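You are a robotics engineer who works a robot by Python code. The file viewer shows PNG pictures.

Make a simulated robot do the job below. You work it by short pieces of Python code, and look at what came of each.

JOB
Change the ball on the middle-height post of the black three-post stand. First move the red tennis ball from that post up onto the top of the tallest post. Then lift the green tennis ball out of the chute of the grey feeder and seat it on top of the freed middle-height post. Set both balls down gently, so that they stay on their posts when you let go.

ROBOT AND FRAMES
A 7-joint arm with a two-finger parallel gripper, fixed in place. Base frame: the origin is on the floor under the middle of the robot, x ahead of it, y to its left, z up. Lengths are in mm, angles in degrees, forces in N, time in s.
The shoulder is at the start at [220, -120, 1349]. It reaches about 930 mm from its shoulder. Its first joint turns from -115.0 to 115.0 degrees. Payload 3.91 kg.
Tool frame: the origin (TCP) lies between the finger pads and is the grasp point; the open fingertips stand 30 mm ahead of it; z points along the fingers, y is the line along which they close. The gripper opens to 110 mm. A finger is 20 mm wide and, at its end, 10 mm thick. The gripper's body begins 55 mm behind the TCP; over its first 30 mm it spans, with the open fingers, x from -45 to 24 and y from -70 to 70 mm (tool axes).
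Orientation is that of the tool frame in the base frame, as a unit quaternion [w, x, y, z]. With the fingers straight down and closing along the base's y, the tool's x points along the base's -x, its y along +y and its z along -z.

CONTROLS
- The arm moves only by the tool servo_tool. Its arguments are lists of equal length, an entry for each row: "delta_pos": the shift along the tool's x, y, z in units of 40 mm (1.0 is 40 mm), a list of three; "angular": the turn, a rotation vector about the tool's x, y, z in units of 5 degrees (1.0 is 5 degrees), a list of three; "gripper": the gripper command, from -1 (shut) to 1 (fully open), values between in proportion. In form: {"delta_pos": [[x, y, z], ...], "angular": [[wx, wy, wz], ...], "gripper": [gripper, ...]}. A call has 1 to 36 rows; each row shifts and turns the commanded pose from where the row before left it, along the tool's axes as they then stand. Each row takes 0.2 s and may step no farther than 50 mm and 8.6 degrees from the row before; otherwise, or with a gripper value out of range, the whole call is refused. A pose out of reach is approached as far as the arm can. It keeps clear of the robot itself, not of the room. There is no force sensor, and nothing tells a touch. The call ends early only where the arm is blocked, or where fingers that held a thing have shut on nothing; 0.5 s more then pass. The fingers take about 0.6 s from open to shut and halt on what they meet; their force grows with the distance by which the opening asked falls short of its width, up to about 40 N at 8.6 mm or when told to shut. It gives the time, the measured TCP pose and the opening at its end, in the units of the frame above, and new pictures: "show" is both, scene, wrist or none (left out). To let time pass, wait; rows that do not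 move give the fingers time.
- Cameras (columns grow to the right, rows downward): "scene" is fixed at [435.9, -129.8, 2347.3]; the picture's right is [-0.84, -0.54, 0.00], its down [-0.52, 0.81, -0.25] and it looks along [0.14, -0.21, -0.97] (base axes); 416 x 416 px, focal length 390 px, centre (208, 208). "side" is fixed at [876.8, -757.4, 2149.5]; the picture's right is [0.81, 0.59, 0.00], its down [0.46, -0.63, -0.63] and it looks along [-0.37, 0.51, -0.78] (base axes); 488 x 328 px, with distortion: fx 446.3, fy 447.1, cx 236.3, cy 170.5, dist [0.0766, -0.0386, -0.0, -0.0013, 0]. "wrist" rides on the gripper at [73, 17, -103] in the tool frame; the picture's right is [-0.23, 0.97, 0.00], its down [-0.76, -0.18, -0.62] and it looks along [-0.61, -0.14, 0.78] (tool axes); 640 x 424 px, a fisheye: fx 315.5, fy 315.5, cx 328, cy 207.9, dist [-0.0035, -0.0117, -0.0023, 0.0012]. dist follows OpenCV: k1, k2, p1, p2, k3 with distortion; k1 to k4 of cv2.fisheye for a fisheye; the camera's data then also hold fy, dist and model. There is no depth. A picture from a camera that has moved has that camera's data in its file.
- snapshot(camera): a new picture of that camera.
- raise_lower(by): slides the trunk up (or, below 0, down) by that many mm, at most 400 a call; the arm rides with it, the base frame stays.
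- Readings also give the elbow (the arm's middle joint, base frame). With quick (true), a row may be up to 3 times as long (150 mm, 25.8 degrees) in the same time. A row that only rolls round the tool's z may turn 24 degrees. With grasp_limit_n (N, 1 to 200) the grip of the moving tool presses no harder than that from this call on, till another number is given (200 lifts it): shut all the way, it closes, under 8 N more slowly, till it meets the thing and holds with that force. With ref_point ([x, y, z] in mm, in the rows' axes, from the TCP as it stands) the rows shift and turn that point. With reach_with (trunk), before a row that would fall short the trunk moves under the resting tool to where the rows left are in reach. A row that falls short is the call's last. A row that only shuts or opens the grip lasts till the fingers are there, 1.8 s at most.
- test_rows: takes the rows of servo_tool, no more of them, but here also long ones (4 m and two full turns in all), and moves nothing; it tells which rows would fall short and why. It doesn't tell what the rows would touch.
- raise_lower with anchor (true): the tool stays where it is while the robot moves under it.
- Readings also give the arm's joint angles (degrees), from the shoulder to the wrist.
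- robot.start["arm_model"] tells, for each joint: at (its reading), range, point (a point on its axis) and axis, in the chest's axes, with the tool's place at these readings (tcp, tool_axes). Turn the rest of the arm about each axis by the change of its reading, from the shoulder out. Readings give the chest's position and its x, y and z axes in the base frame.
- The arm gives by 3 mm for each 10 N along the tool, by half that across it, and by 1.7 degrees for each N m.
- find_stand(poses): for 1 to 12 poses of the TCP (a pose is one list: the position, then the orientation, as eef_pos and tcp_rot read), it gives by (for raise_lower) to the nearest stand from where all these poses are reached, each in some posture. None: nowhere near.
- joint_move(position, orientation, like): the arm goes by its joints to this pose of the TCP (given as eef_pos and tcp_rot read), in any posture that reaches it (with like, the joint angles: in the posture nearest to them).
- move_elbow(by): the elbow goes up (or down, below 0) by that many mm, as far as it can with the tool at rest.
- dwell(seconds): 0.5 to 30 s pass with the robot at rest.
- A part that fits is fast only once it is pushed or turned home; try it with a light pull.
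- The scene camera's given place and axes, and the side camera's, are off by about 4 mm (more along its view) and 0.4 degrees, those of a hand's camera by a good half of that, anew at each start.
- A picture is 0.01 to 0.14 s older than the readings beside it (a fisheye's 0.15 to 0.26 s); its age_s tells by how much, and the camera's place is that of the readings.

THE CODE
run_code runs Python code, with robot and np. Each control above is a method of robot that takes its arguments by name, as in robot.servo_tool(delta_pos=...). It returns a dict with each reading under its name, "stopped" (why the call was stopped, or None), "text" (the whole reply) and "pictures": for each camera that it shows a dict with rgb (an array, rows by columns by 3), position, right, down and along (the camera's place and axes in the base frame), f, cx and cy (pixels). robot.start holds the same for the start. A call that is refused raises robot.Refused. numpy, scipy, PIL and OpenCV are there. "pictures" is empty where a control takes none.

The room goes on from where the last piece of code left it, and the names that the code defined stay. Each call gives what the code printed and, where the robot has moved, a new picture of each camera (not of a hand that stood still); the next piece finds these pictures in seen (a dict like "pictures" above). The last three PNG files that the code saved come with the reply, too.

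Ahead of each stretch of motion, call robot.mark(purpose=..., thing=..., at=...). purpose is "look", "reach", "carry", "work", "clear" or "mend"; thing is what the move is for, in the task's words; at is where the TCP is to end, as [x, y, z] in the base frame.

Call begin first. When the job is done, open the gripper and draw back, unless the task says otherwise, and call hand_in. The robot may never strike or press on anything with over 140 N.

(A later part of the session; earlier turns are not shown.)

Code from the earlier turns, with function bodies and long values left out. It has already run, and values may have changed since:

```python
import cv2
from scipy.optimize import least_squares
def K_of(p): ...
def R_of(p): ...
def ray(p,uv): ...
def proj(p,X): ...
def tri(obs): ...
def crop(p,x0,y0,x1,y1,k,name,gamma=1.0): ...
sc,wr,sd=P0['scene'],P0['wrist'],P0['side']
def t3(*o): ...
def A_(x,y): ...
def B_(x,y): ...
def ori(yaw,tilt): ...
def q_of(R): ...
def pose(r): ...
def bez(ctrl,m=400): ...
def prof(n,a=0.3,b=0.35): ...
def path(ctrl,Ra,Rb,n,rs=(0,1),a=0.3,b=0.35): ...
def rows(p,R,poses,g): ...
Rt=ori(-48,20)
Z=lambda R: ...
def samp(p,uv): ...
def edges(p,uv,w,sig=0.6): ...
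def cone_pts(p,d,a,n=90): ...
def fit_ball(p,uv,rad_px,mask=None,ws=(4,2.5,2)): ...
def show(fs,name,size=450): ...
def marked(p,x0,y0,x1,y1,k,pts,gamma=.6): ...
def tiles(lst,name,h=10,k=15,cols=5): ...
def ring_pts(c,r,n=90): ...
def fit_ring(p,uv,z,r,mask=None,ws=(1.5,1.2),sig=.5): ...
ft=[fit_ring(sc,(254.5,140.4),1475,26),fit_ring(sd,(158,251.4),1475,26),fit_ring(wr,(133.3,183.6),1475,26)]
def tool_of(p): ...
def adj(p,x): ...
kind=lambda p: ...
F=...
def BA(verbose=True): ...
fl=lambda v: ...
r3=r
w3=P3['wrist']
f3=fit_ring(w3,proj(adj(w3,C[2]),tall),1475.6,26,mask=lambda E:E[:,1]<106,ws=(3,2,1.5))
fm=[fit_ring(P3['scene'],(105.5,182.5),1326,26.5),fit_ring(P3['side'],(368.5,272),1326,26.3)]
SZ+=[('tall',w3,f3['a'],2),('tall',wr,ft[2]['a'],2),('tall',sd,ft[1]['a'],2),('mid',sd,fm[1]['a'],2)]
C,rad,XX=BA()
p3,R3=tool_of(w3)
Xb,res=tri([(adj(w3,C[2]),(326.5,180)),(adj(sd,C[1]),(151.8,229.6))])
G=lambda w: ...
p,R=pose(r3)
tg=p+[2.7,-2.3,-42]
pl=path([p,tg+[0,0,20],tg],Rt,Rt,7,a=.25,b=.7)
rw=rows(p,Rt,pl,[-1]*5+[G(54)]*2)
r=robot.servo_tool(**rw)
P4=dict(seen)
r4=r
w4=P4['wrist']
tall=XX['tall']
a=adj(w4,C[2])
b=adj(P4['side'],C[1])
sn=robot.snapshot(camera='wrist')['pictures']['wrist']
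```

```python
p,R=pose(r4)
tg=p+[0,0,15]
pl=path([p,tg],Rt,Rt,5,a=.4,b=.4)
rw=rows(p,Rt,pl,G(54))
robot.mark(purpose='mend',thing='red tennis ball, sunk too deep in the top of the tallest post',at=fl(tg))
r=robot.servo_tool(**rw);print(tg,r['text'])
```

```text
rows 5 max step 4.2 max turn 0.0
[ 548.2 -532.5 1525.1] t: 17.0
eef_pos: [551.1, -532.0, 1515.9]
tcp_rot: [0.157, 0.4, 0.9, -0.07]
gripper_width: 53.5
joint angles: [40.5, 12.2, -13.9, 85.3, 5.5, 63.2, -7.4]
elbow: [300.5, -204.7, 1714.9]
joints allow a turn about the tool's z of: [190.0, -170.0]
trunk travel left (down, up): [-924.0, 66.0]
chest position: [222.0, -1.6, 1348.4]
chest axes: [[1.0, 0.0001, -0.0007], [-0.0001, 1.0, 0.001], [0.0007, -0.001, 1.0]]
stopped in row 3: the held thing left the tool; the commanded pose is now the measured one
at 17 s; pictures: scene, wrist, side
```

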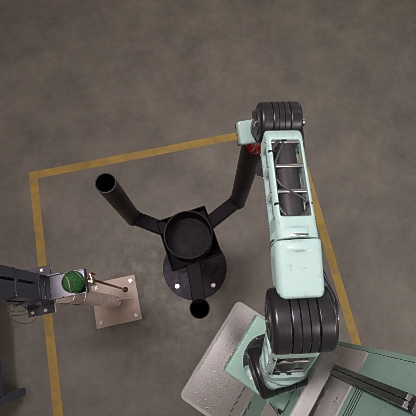

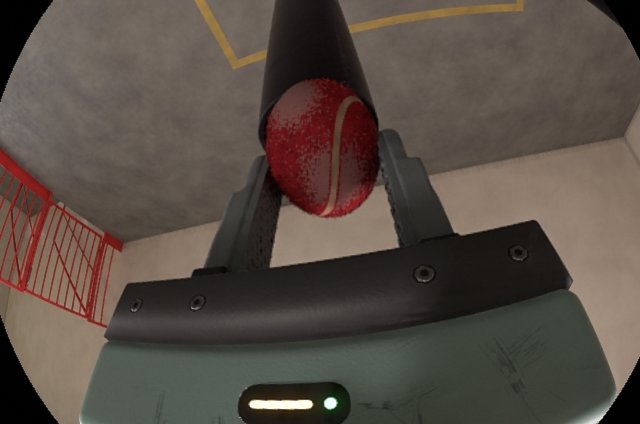

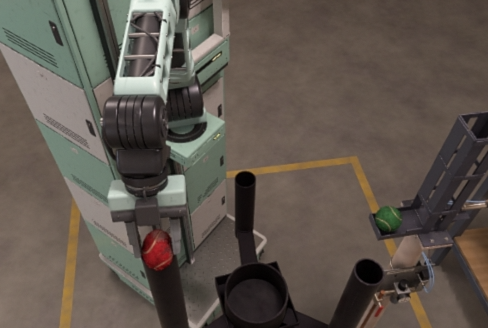

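```python
P5=dict(seen);r5=r;w5=P5['wrist']
a=adj(w5,C[2]);b=adj(P5['side'],C[1])
p5,R5=tool_of(w5)
def tipsat(w): return np.array([[10,-w/2,30],[-10,-w/2,30],[10,w/2,30],[-10,w/2,30]])
marked(a,230,35,430,260,5,np.r_[ring_pts(tall,29,36),p5+R5.apply(tipsat(48.5))],.5).save('a.png');marked(b,115,200,205,300,10,ring_pts(tall,29,24),.6).save('b.png')
Xb,res=tri([(a,(322.5,147.5)),(b,(157.5,250.5))]);print(Xb,res,p5,R5.inv().apply(Xb-p5))
```

```text
[ 552.05 -535.73 1482.85] [array([ 0.8, -0.2]), array([-0.2, -0. ])] [ 549.01 -531.11 1515.4 ] [ 5.96 -0.75 32.47]
at 17 s; pictures: a.png, b.png
```

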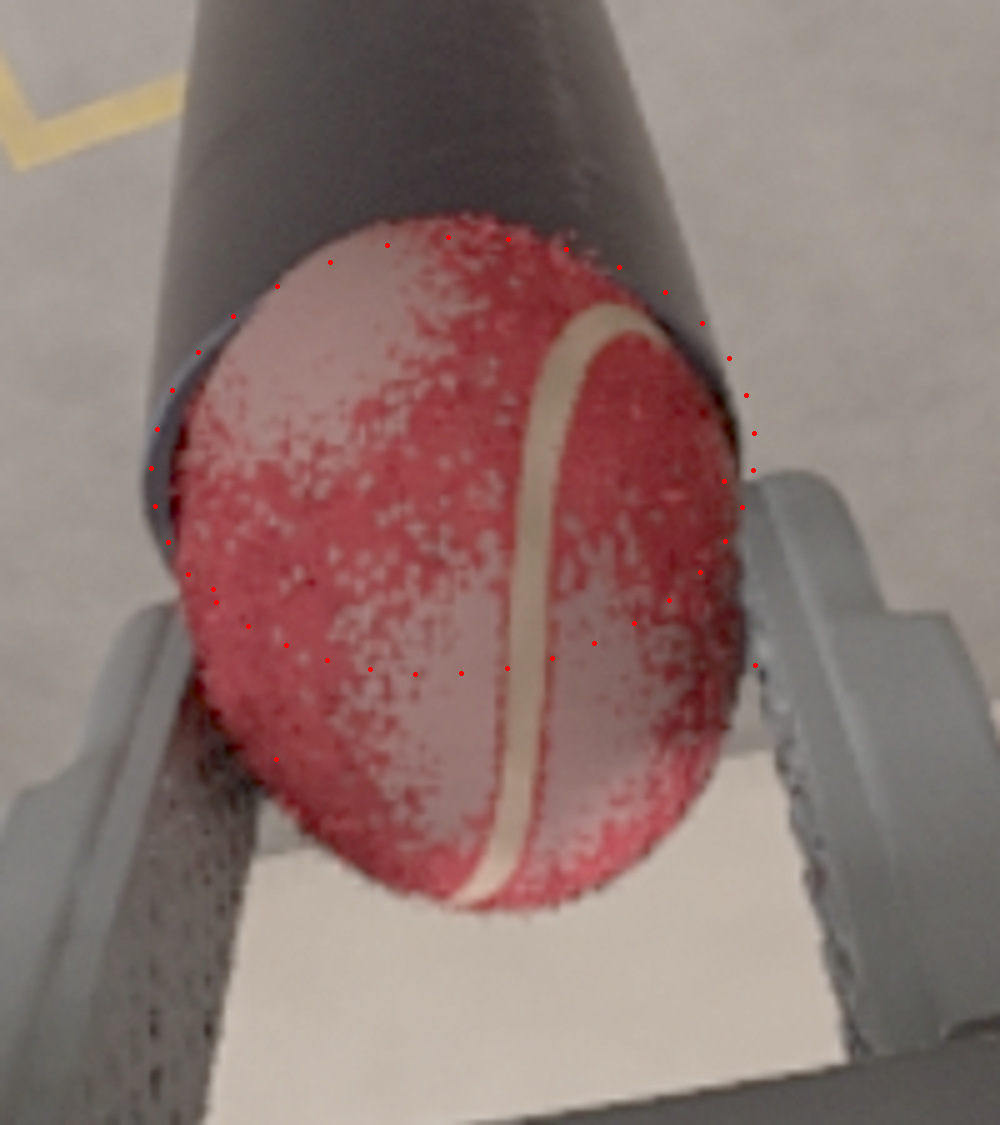

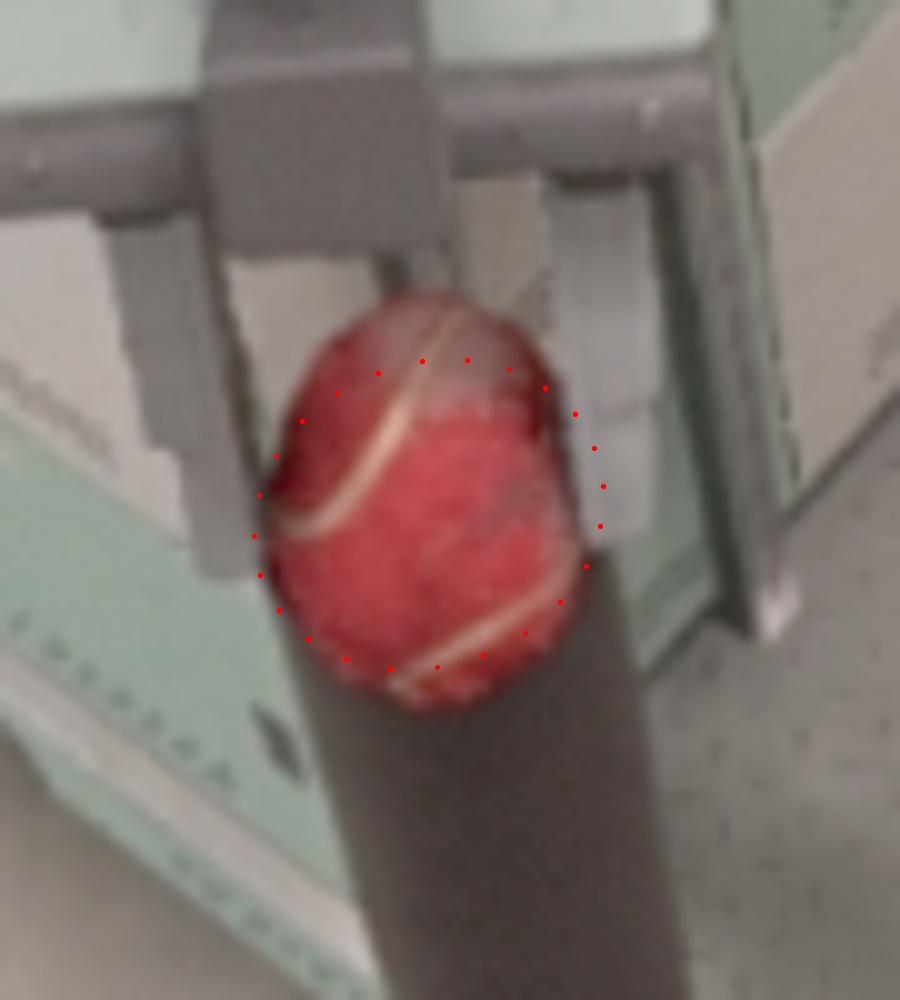

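```python
p,R=pose(r5)
tg=p+[-2,1.3,12.5]
pl=path([p,tg],Rt,Rt,5,a=.4,b=.5)
rw=rows(p,Rt,pl,-1)
robot.mark(purpose='mend',thing='red tennis ball, sunk too deep in the top of the tallest post',at=fl(tg))
r=robot.servo_tool(**rw);print(tg,r['text'])
```

```text
rows 5 max step 3.7 max turn 0.0
[ 549.1 -530.7 1528.4] t: 18.6
eef_pos: [547.7, -530.7, 1529.2]
tcp_rot: [0.155, 0.4, 0.9, -0.071]
gripper_width: 37.8
joint angles: [40.5, 11.9, -14.1, 83.4, 5.2, 65.5, -7.3]
elbow: [300.3, -202.6, 1713.5]
joints allow a turn about the tool's z of: [220.0, -170.0]
trunk travel left (down, up): [-924.0, 66.0]
chest position: [221.9, -1.6, 1348.4]
chest axes: [[1.0, 0.0, -0.0007], [0.0, 1.0, 0.001], [0.0007, -0.001, 1.0]]
at 19 s; pictures: scene, wrist, side
```

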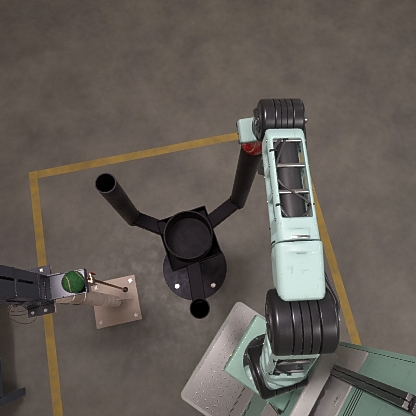

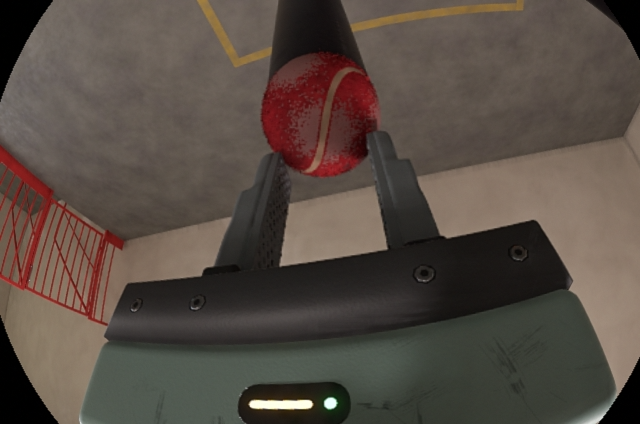

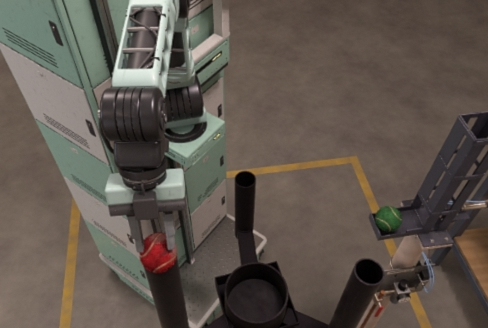

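```python
P6=dict(seen);r6=r;w6=P6['wrist']
a=adj(w6,C[2]);b=adj(P6['side'],C[1])
p6,R6=tool_of(w6)
f6=fit_ball(w6,(320.5,114),60,ws=(5,3,2));print(f6['uv'],f6['a']*315.5,f6['mad'])
print(a['position']+ray(a,f6['uv'])*33.04/np.sin(f6['a']))
marked(a,230,15,430,240,5,np.r_[ring_pts(tall,29,36),p6+R6.apply(tipsat(37.8))],.5).save('a.png');marked(b,115,200,205,300,10,ring_pts(tall,29,24),.6).save('b.png')
Xb,res=tri([(a,f6['uv']),(b,(157.8,253.3))]);print(Xb,res,p6,R6.inv().apply(Xb-p6))
```

```text
[320.47 110.88] 58.36748419377025 0.519897020771241
[ 553.74 -539.8  1462.1 ]
[ 550.16 -534.62 1469.71] [array([-0.4,  0.1]), array([ 0.1, -0. ])] [ 547.   -529.61 1529.77] [14.67 -0.74 58.54]
at 19 s; pictures: a.png, b.png
```

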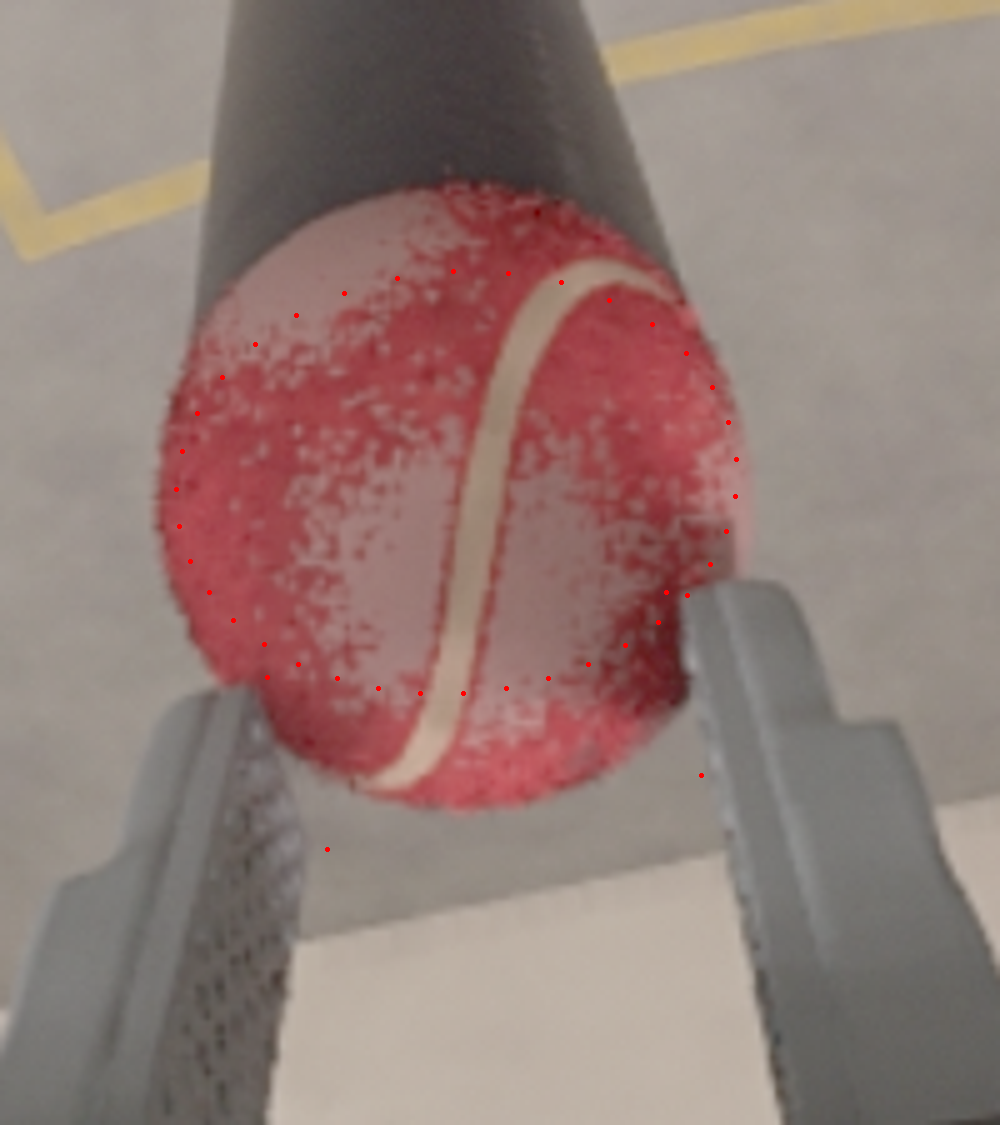

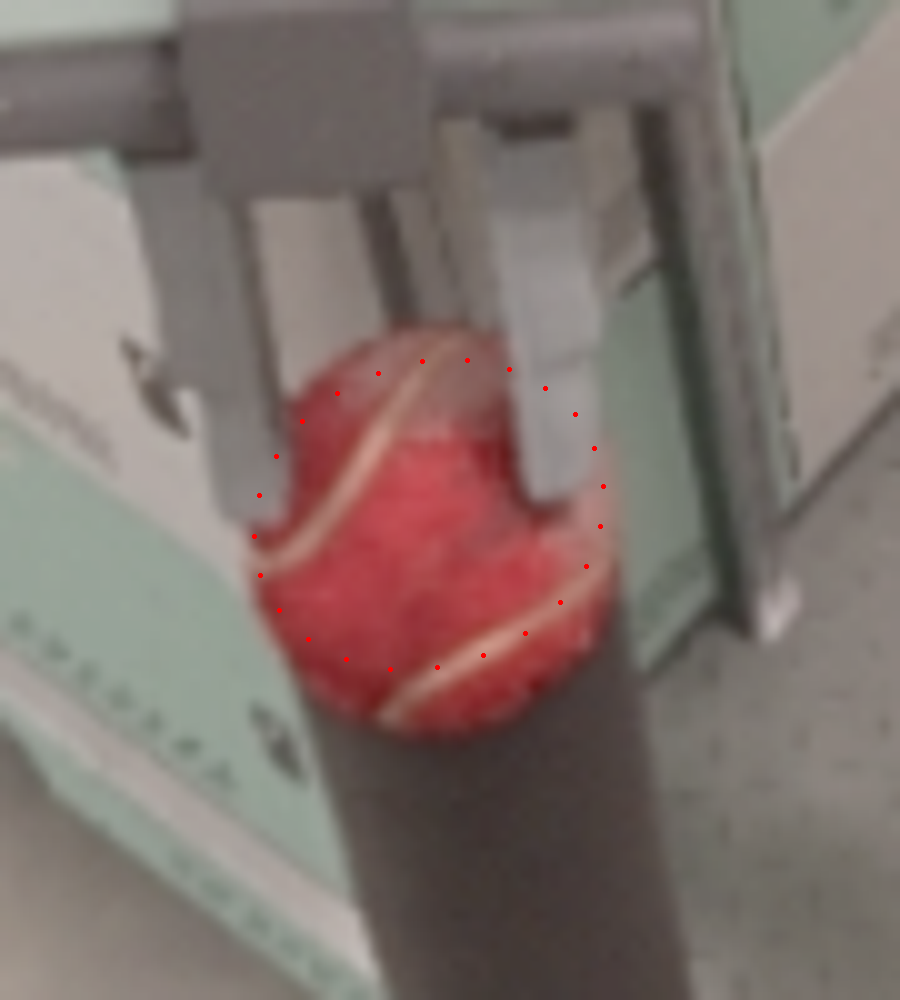

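```python
p,R=pose(r6)
tg=p+[0,0,8]
rw=rows(p,Rt,[(p+[0,0,6],Rt),(tg,Rt),(tg,Rt)],G(78))
robot.mark(purpose='mend',thing='red tennis ball, sunk too deep in the top of the tallest post',at=fl(tg))
r=robot.servo_tool(**rw);print(tg,r['text'])
```

```text
rows 3 max step 6.0 max turn 0.0
[ 547.7 -530.7 1537.2] t: 19.5
eef_pos: [549.7, -529.5, 1536.8]
tcp_rot: [0.155, 0.4, 0.9, -0.071]
gripper_width: 77.3
joint angles: [40.4, 12.1, -14.1, 81.9, 5.1, 66.7, -7.0]
elbow: [301.5, -202.5, 1711.1]
joints allow a turn about the tool's z of: [220.0, -170.0]
trunk travel left (down, up): [-924.0, 66.0]
chest position: [222.0, -1.5, 1348.4]
chest axes: [[1.0, 0.0, -0.0007], [0.0, 1.0, 0.0009], [0.0007, -0.0009, 1.0]]
at 20 s; pictures: scene, wrist, side
```

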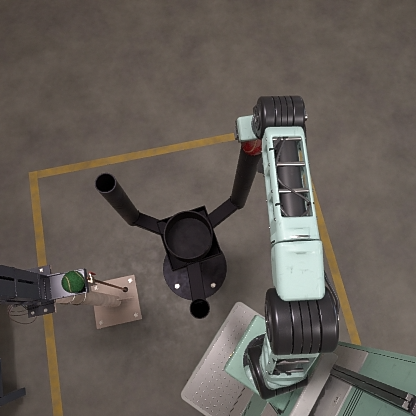

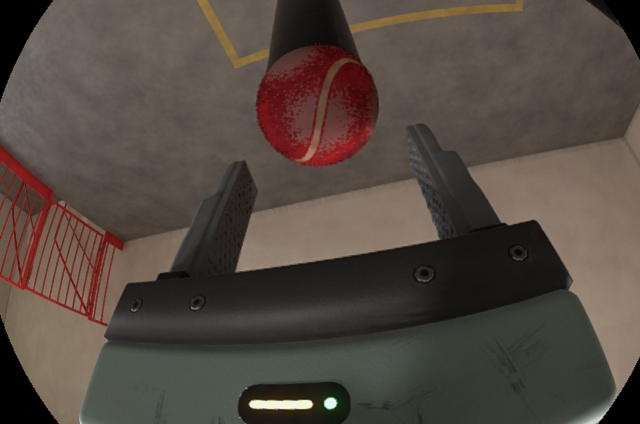

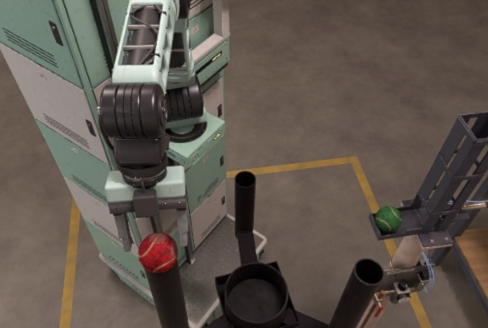

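```python
def meas(P,guess,Rb=33.04,name='a.png'):
    a=adj(P['wrist'],C[2]);b=adj(P['side'],C[1])
    fa=fit_ball(a,proj(a,guess),315.5*np.arcsin(Rb/np.linalg.norm(guess-a['position'])),ws=(7,4,2))
    fb=fit_ball(b,proj(b,guess),446*Rb/np.linalg.norm(guess-b['position']),ws=(3,2))
    X1=a['position']+fa['d']*Rb/np.sin(fa['a']);X2,res=tri([(a,fa['uv']),(b,fb['uv'])])
    print('by size',X1,'by two views',X2,res,fa['mad'],fb['mad']);show([fa,fb],name,600);return X1,X2
def snap(): return {c:robot.snapshot(camera=c)['pictures'][c] for c in('wrist','side','scene')}
P7=dict(seen);X1,X2=meas(P7,np.array([550.2,-534,1470]))
r=robot.dwell(seconds=2);print(r['text'])
P8=snap();X1,X2=meas(P8,X2,name='b.png')
```

```text
by size [ 551.53 -535.34 1471.25] by two views [ 551.16 -534.42 1472.4 ] [array([ 0.3, -0.1]), array([-0.1,  0. ])] 0.2713569315987836 0.2309108427675493
t: 21.5
eef_pos: [549.7, -529.5, 1536.9]
tcp_rot: [0.156, 0.4, 0.9, -0.071]
gripper_width: 77.3
joint angles: [40.4, 12.1, -14.1, 81.9, 5.1, 66.7, -7.0]
elbow: [301.5, -202.5, 1711.1]
trunk travel left (down, up): [-924.0, 66.0]
chest position: [222.0, -1.5, 1348.4]
chest axes: [[1.0, 0.0, -0.0007], [0.0, 1.0, 0.0009], [0.0007, -0.0009, 1.0]]
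by size [ 551.32 -535.4  1470.84] by two views [ 550.98 -534.36 1472.06] [array([ 0.5, -0.1]), array([-0.2,  0. ])] 0.31138915068541506 0.20347676941429593
at 22 s; pictures: scene, wrist, side, a.png, b.png
```

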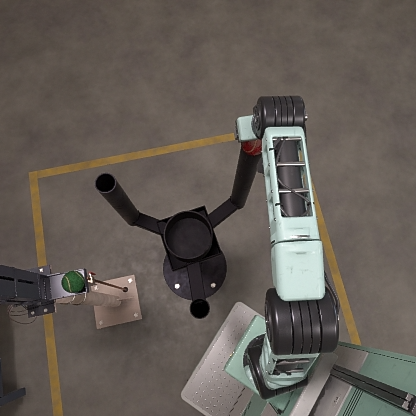

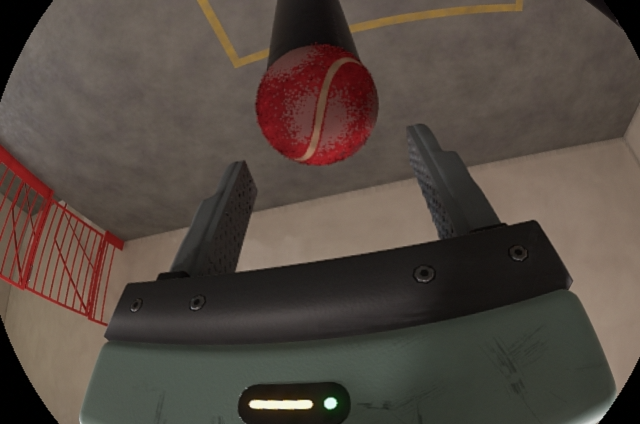

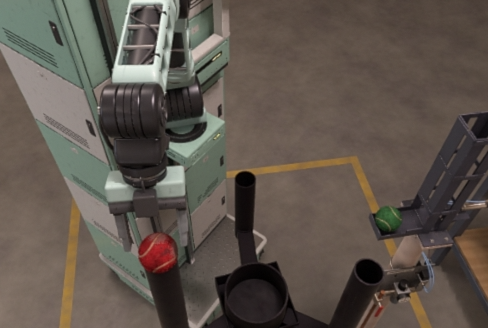

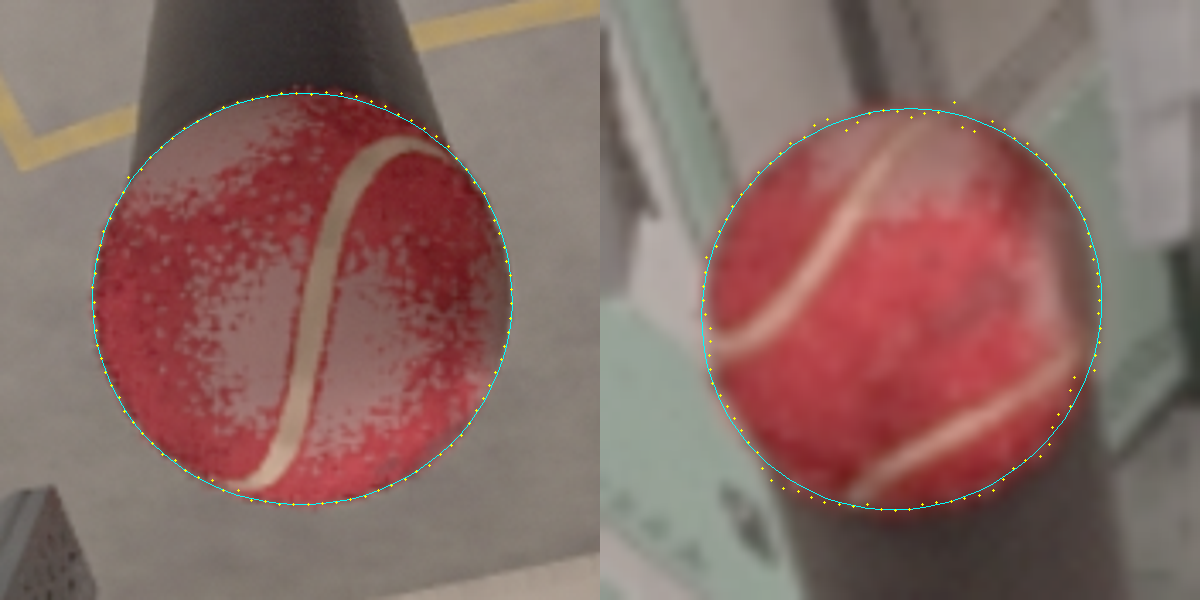

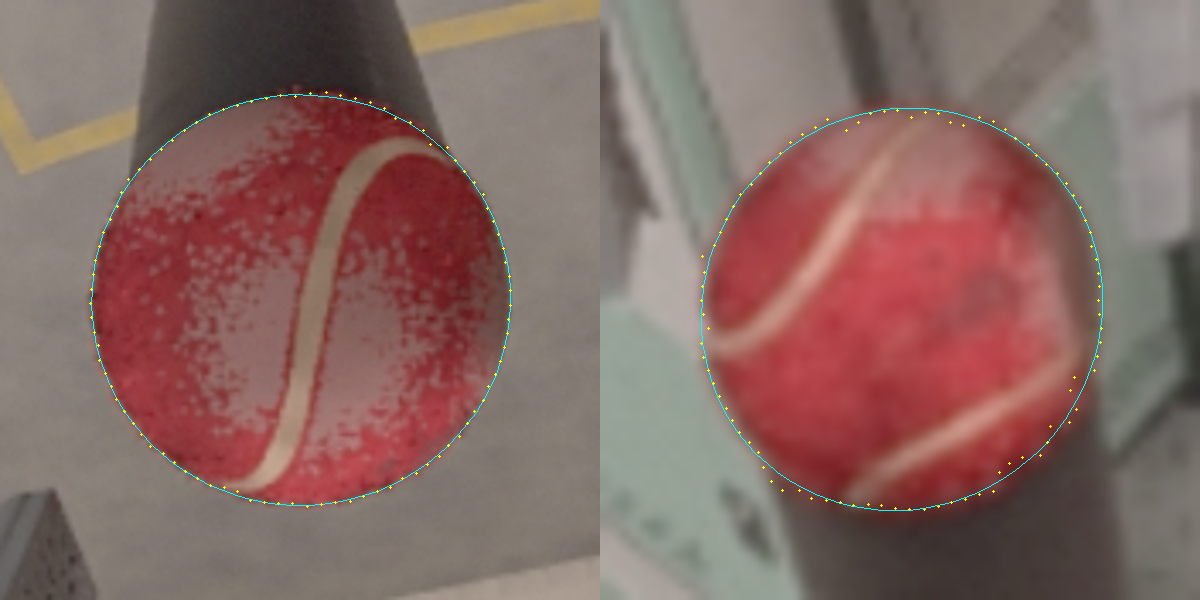

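```python
r8=r
p8,R8=tool_of(P8['wrist']);print(p8,R8.inv().apply(X1-p8),R8.inv().apply(X2-p8))
Rv=ori(-48,0)
p,R=pose(r8)
Xb=(X1+X2)/2
tg=Xb+(p-p8)*0.5-Rv.apply([-.7,-.9,24])
pl=path([p,tg+[0,0,20],tg],Rt,Rv,7,a=.3,b=.6,rs=(0,.9))
rw=rows(p,Rt,pl,G(82))
robot.mark(purpose='mend',thing='red tennis ball, sunk too deep in the top of the tallest post',at=fl(tg))
r=robot.servo_tool(**rw);print(tg,r['text'])
P9=snap();X1,X2=meas(P9,Xb);p9,R9=tool_of(P9['wrist']);print(p9,R9.inv().apply(X1-p9),R9.inv().apply(X2-p9))
```

```text
[ 549.17 -529.76 1536.14] [16.73 -1.85 63.37] [17.26 -1.41 61.88]
rows 7 max step 8.7 max turn 4.7
[ 551.61 -533.62 1495.84] t: 23.4
eef_pos: [550.1, -534.4, 1494.3]
tcp_rot: [-0.002, 0.405, 0.914, 0.0]
gripper_width: 81.9
joint angles: [42.3, 24.1, -14.2, 69.6, 5.7, 87.1, -7.9]
elbow: [356.8, -253.0, 1683.4]
joints allow a turn about the tool's z of: [210.0, -180.0]
trunk travel left (down, up): [-924.0, 66.0]
chest position: [222.1, -1.7, 1348.4]
chest axes: [[1.0, 0.0, -0.0008], [0.0, 1.0, 0.001], [0.0008, -0.001, 1.0]]
by size [ 549.85 -534.01 1470.43] by two views [ 549.52 -533.6  1471.35] [array([-0.2,  0.1]), array([ 0.1, -0. ])] 0.29317800031855373 0.5165419505779407
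[ 548.44 -533.25 1495.47] [-1.61  0.61 25.03] [-1.08  0.63 24.11]
at 23 s; pictures: scene, wrist, side, a.png
```

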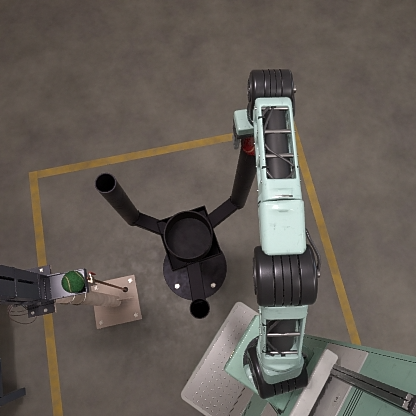

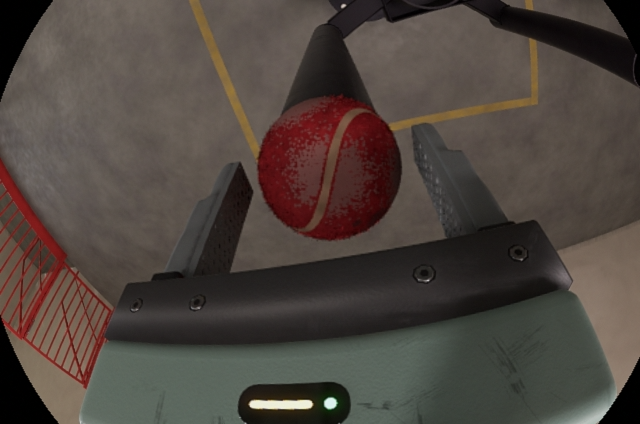

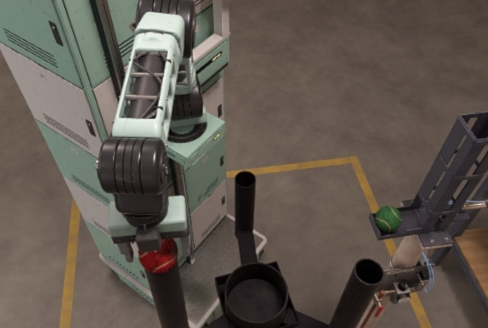

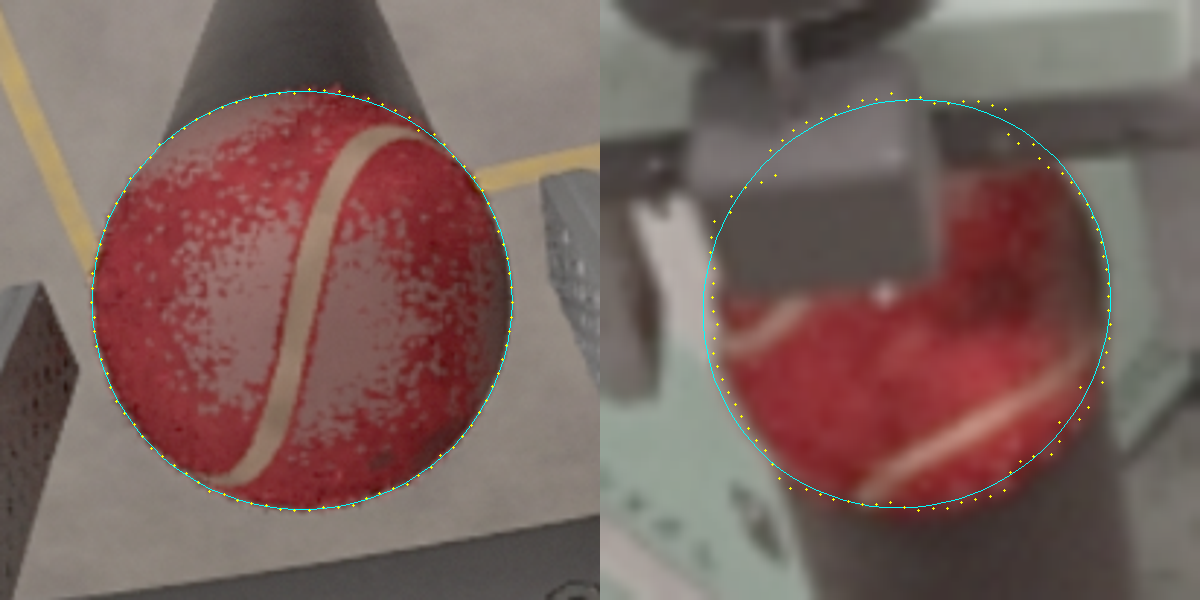

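```python
robot.mark(purpose='mend',thing='red tennis ball, sunk too deep in the top of the tallest post',at=fl(pose(r)[0]+Rv.apply([0,1.2,0])))
z3=[0,0,0]
r=robot.servo_tool(delta_pos=[[0,1.2/40,0],z3,z3],angular=[z3]*3,gripper=[-1]*3,grasp_limit_n=8);print(r['t'],r['eef_pos'],r['gripper_width'],r['stopped'])
for i in range(3):
    r=robot.dwell(seconds=.6);print(r['t'],r['eef_pos'],r['gripper_width'],r['stopped'])
P10=snap();r10=r
crop(P10['wrist'],220,60,440,270,5,'a.png',.5)
```

```text
24.4 [550.9, -534.3, 1496.9] 69.3 None
25.0 [550.9, -534.0, 1494.1] 62.1 None
25.6 [551.0, -534.1, 1494.0] 59.1 None
26.2 [551.0, -534.1, 1494.0] 59.1 None
at 26 s; pictures: scene, wrist, side, a.png
```

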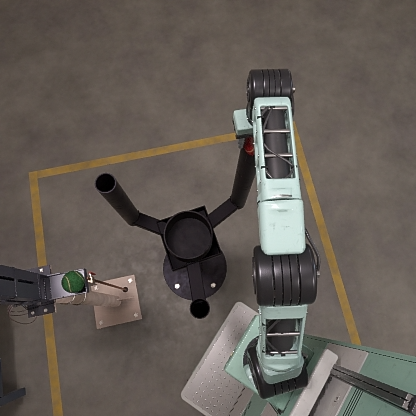

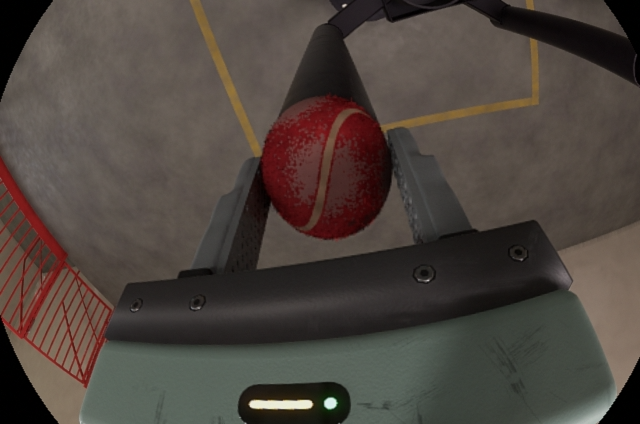

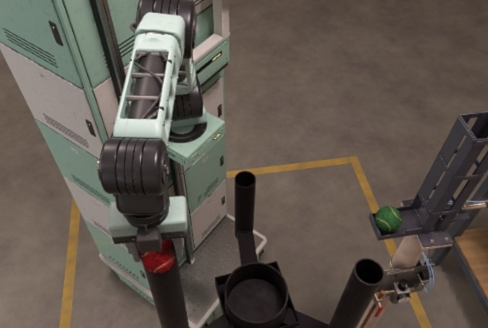

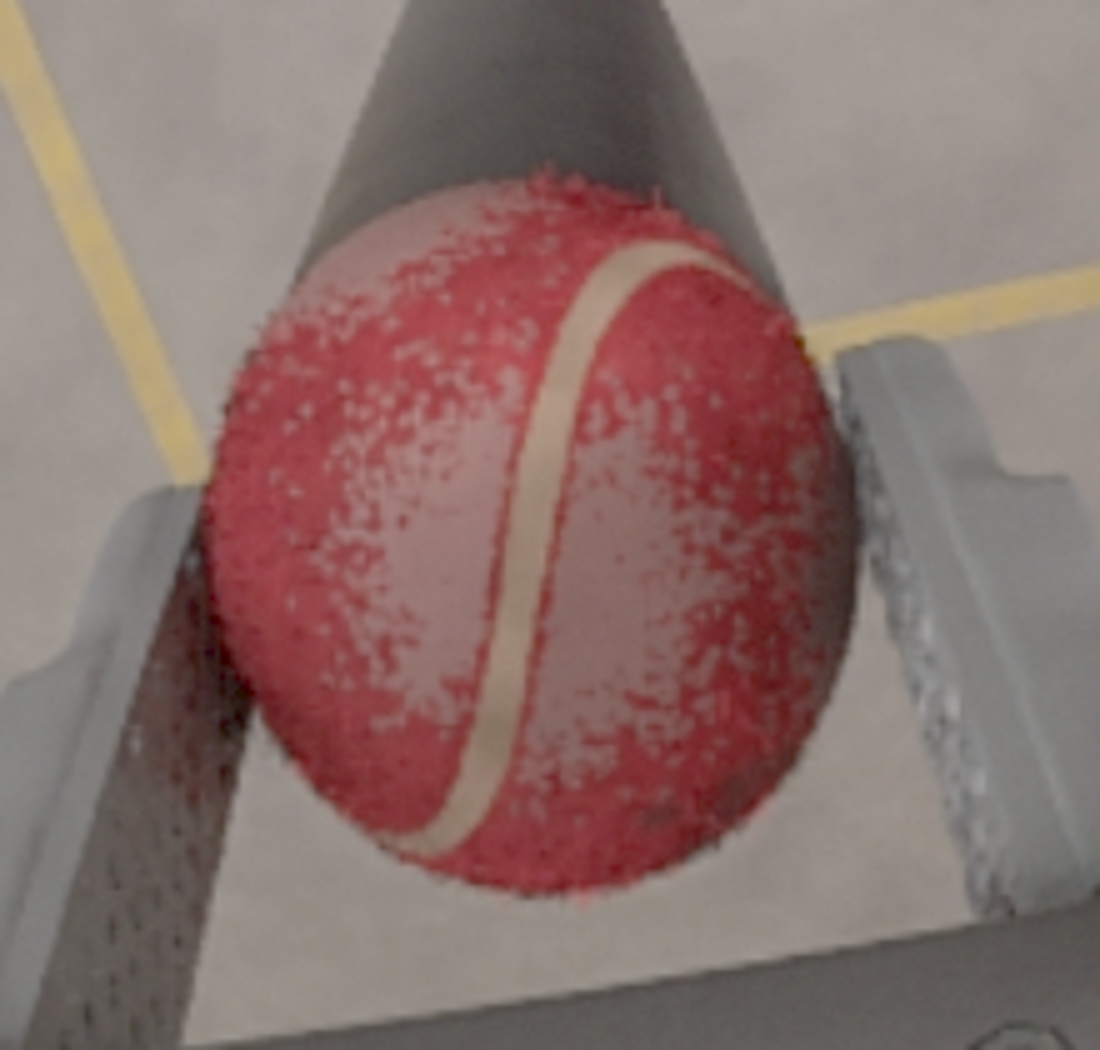

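```python
def reg(pa,pb,c,h):
    A=cv2.cvtColor(pa['rgb'],cv2.COLOR_RGB2GRAY).astype(np.float32);B=cv2.cvtColor(pb['rgb'],cv2.COLOR_RGB2GRAY).astype(np.float32)
    x0,y0=int(c[0])-h[0],int(c[1])-h[1];T=A[y0:y0+2*h[1],x0:x0+2*h[0]]
    m=30;S=cv2.matchTemplate(B[y0-m:y0+2*h[1]+m,x0-m:x0+2*h[0]+m],T,cv2.TM_CCOEFF_NORMED);_,v,_,l=cv2.minMaxLoc(S)
    W=np.array([[1,0,x0-m+l[0]],[0,1,y0-m+l[1]]],np.float32)
    try: v,W=cv2.findTransformECC(T,B,W,cv2.MOTION_TRANSLATION,(3,100,1e-6),None,3)
    except Exception as e: pass
    return np.array([W[0,2]-x0,W[1,2]-y0,v])
def status(r):
    P=snap();print(r['t'],r['eef_pos'],r['gripper_width'],r['stopped'],tool_of(P['wrist'])[0],'wrist shift',reg(P10['wrist'],P['wrist'],(327,165),(40,45)));return P
robot.mark(purpose='mend',thing='red tennis ball, sunk too deep in the top of the tallest post',at=[551,-534,1518])
r=robot.servo_tool(delta_pos=[[0,0,-1/40]]*4,angular=[z3]*4,gripper=[-1]*4);P=status(r)
r=robot.dwell(seconds=1.5);P=status(r)
```

```text
27.1 [551.2, -534.2, 1494.3] 58.7 None [ 550.29 -533.88 1495.84] wrist shift [-0.15 -0.29  0.99]
28.6 [550.2, -535.1, 1495.8] 58.9 None [ 550.4  -533.86 1496.22] wrist shift [-0.33 -1.25  0.99]
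at 29 s; pictures: scene, wrist, side
```

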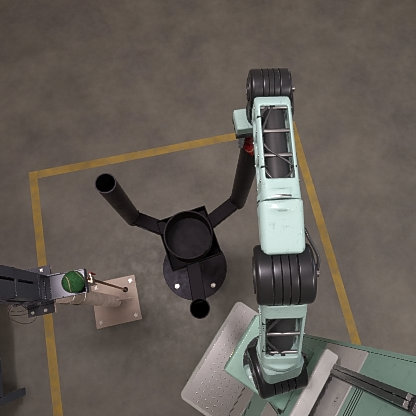

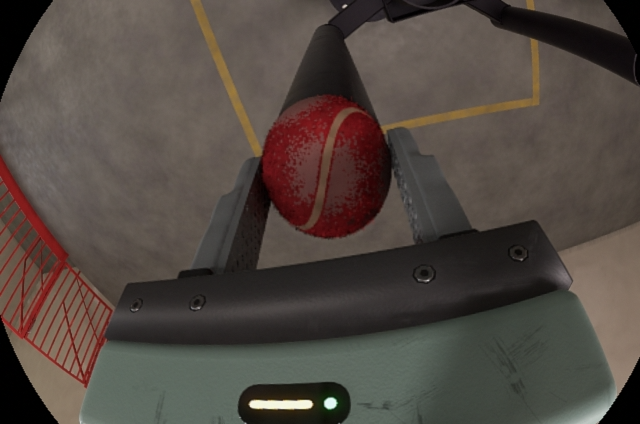

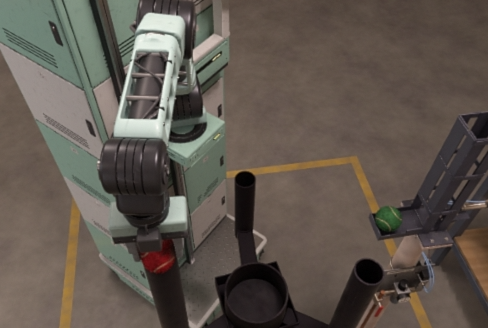

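```python
P11=P
b=adj(P8['side'],C[1]);fb=fit_ball(b,proj(b,[550.2,-534,1471]),19,ws=(3,2));print(fb['uv'],ft[1]['uv'],proj(b,tall-[0,0,10])-proj(b,tall))
print('side shift P7->P8',reg(P7['side'],P8['side'],(158,254),(14,14)),'P8->P9',reg(P8['side'],P9['side'],(158,265),(12,9)),'P10->P11',reg(P10['side'],P11['side'],(158,265),(12,9)))
r=robot.servo_tool(delta_pos=[[0,0,-.3/40]]*20,angular=[z3]*20,gripper=[-1]*20);P12=status(r)
print('side',reg(P10['side'],P12['side'],(158,265),(12,9)))
crop(P12['wrist'],220,60,440,270,5,'a.png',.5)
```

```text
[158.37 252.74] [157.84 251.11] [0.79 2.92]
side shift P7->P8 [ 0.01 -0.09  0.98] P8->P9 [-0.1   0.26  0.92] P10->P11 [ 0.44 -0.22  0.98]
32.7 [550.3, -533.4, 1502.9] 58.9 None [ 548.78 -532.19 1502.58] wrist shift [ 0.33 -8.26  0.95]
side [ 0.32 -0.44  0.97]
at 33 s; pictures: scene, wrist, side, a.png
```

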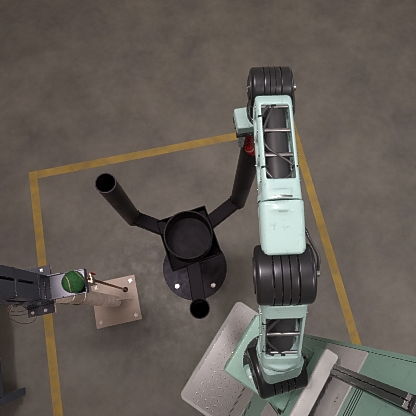

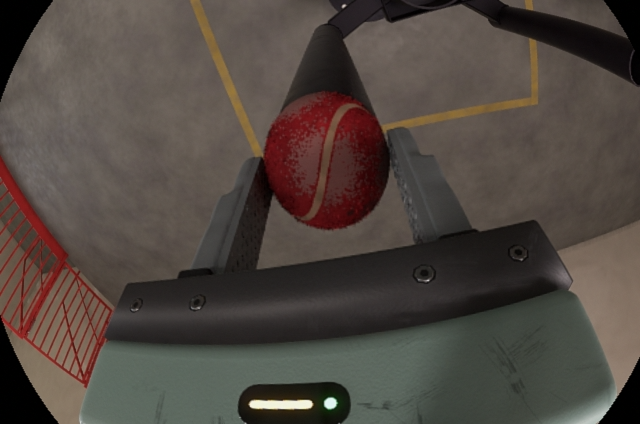

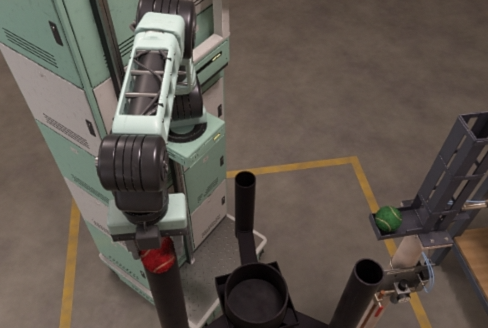

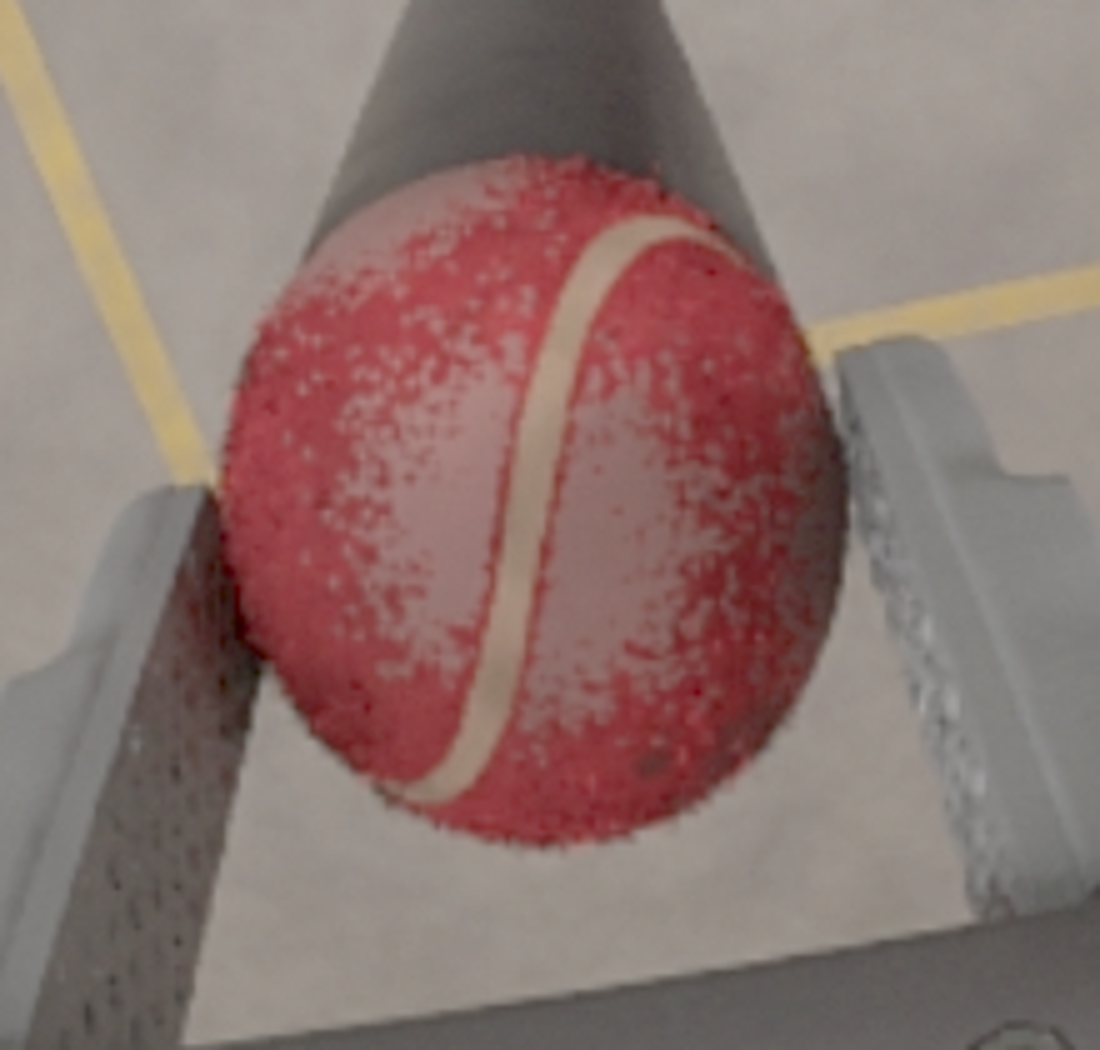

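```python
for i in range(3):
    r=robot.servo_tool(delta_pos=[[0,0,-.3/40]]*5,angular=[z3]*5,gripper=[-1]*5);P13=status(r)
    if r['gripper_width']<57.3 or r['stopped']:break
crop(P13['wrist'],220,60,440,270,5,'a.png',.5)
```

```text
33.9 [551.1, -534.4, 1504.3] 58.9 None [ 551.33 -534.06 1505.23] wrist shift [  0.17 -10.53   0.94]
35.2 [550.7, -533.9, 1505.7] 58.9 None [ 550.25 -532.47 1506.05] wrist shift [ -0.09 -12.     0.93]
36.9 [550.3, -534.3, 1510.4] 54.7 None [ 550.23 -532.49 1511.51] wrist shift [ -0.01 -16.03   0.9 ]
at 37 s; pictures: scene, wrist, side, a.png
```

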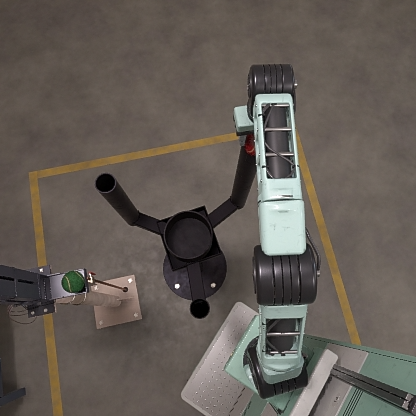

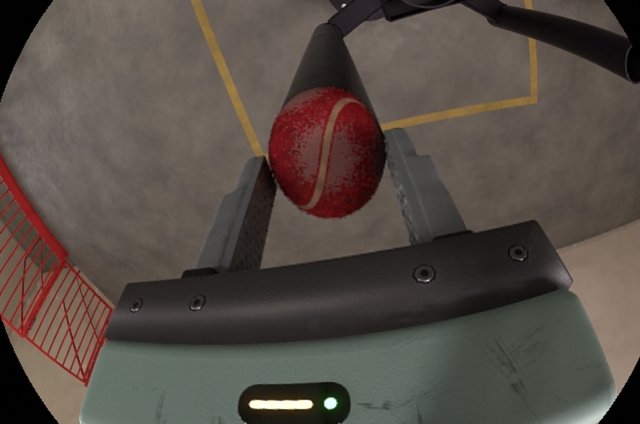

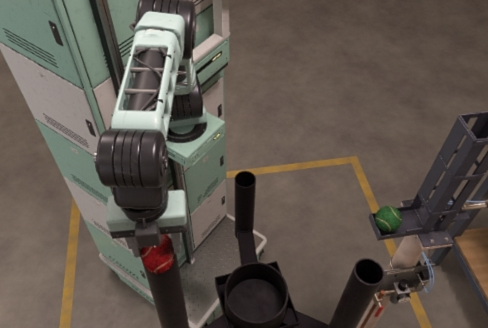

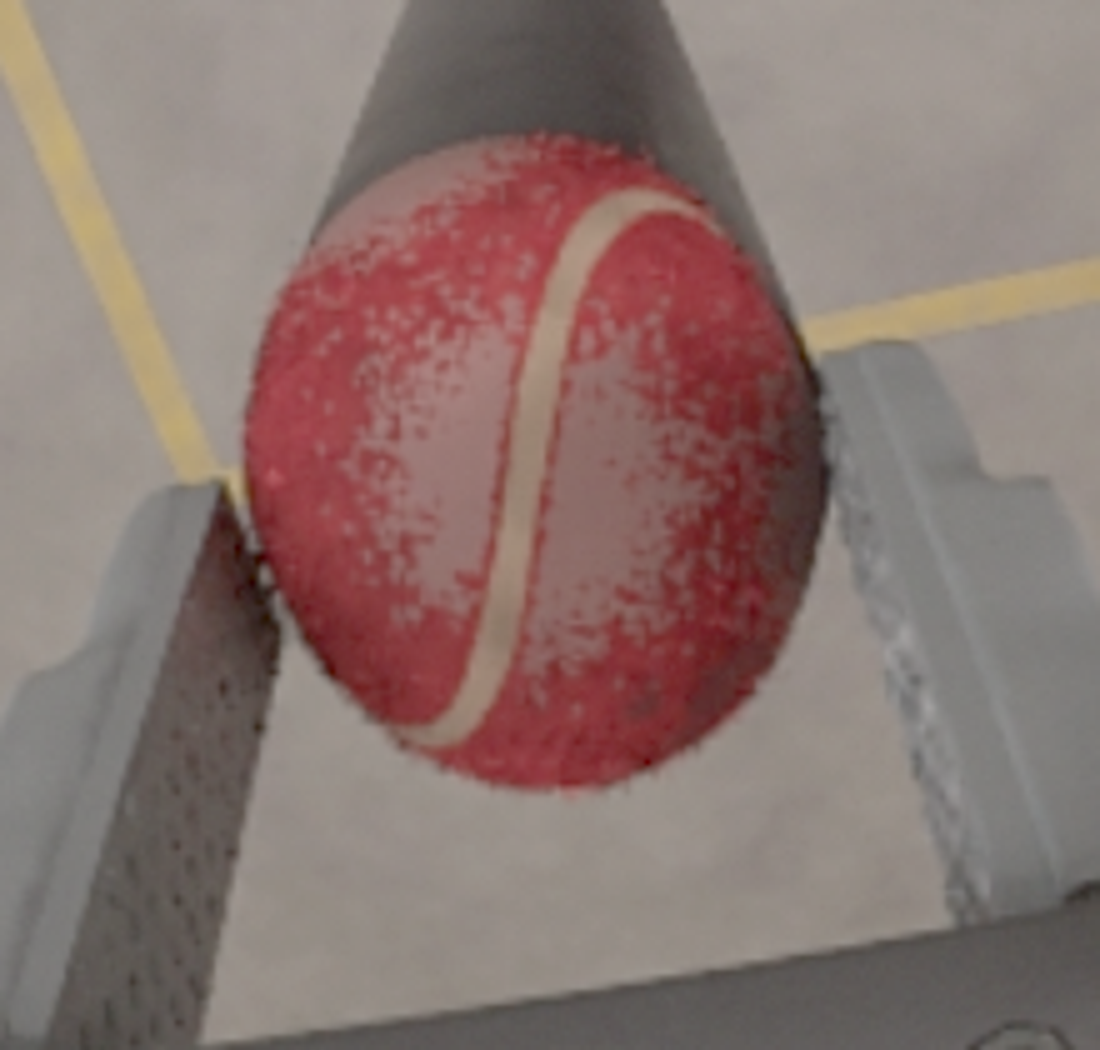

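```python
def fit_ell(pw,c0,wy0,Rb=33.04,ws=(5,3,2),mask=None):
    a=adj(pw,C[2]);pt,Rt_=tool_of(pw);o=Rt_.inv().apply(a['position']-pt)
    def outline(x,n=120):
        S=np.array([1,x[3]/(2*Rb),1]);v=(x[:3]-o)/S;D=np.linalg.norm(v);d=v/D;al=np.arcsin(Rb/D)
        e1=np.cross(d,[0,1,0]);e1/=np.linalg.norm(e1);e2=np.cross(d,e1);t=np.arange(n)*2*np.pi/n
        dirs=(np.cos(al)*d+np.sin(al)*(np.cos(t)[:,None]*e1+np.sin(t)[:,None]*e2))*S
        return proj(a,a['position']+200*Rt_.apply(dirs))
    x=np.r_[c0,wy0].astype(float)
    for w in ws:
        E,g=edges(a,outline(x),w)
        if mask is not None:E=E[mask(E)]
        Dr=Rt_.inv().apply(ray(a,E))
        def f(x):
            S=np.array([1,x[3]/(2*Rb),1]);v=(x[:3]-o)/S;D=np.linalg.norm(v);Q=Dr/S;Q/=np.linalg.norm(Q,axis=1)[:,None]
            return (np.arccos(Q@v/D)-np.arcsin(Rb/D))*315
        s=least_squares(f,x,loss='cauchy',f_scale=.5);x=s.x
    return dict(x=x,E=E,C=outline(x),p=a,mad=np.median(abs(s.fun)),X=pt+Rt_.apply(x[:3]))
r=robot.servo_tool(delta_pos=[z3]*4,angular=[z3]*4,gripper=[G(70)]*4);P14=status(r);r14=r
fs=[fit_ell(P9['wrist'],[-1.6,.6,25],66),fit_ell(P10['wrist'],[-1.6,-.7,25],60.5),fit_ell(P11['wrist'],[-1.6,-.7,26],60.5),fit_ell(P12['wrist'],[-1.6,-.5,32],60.5),fit_ell(P13['wrist'],[-1.6,-.5,40],59),fit_ell(P14['wrist'],[-1.6,-.5,40],65)]
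for f in fs:print(f['x'],f['X'],f['mad'])
show(fs,'a.png')
```

```text
38.2 [552.6, -534.0, 1510.3] 70.5 None [ 551.25 -531.49 1510.76] wrist shift [ -1.96 -15.29   0.9 ]
[-1.66  0.61 25.07 66.08] [ 549.88 -534.05 1470.39] 0.29183954690189706
[-1.05 -0.35 25.09 59.18] [ 550.17 -534.7  1470.3 ] 0.3305496147134121
[-0.9  -0.38 25.54 58.94] [ 550.45 -534.73 1470.67] 0.3692831304527597
[-1.25 -0.42 31.9  59.21] [ 549.08 -533.37 1470.68] 0.3393491165750786
[-1.52 -0.4  40.54 57.96] [ 550.7  -533.97 1470.97] 0.3096539102016739
[-1.37 -1.73 39.85 65.54] [ 550.59 -533.68 1470.91] 0.20864734704907906
at 38 s; pictures: scene, wrist, side, a.png
```

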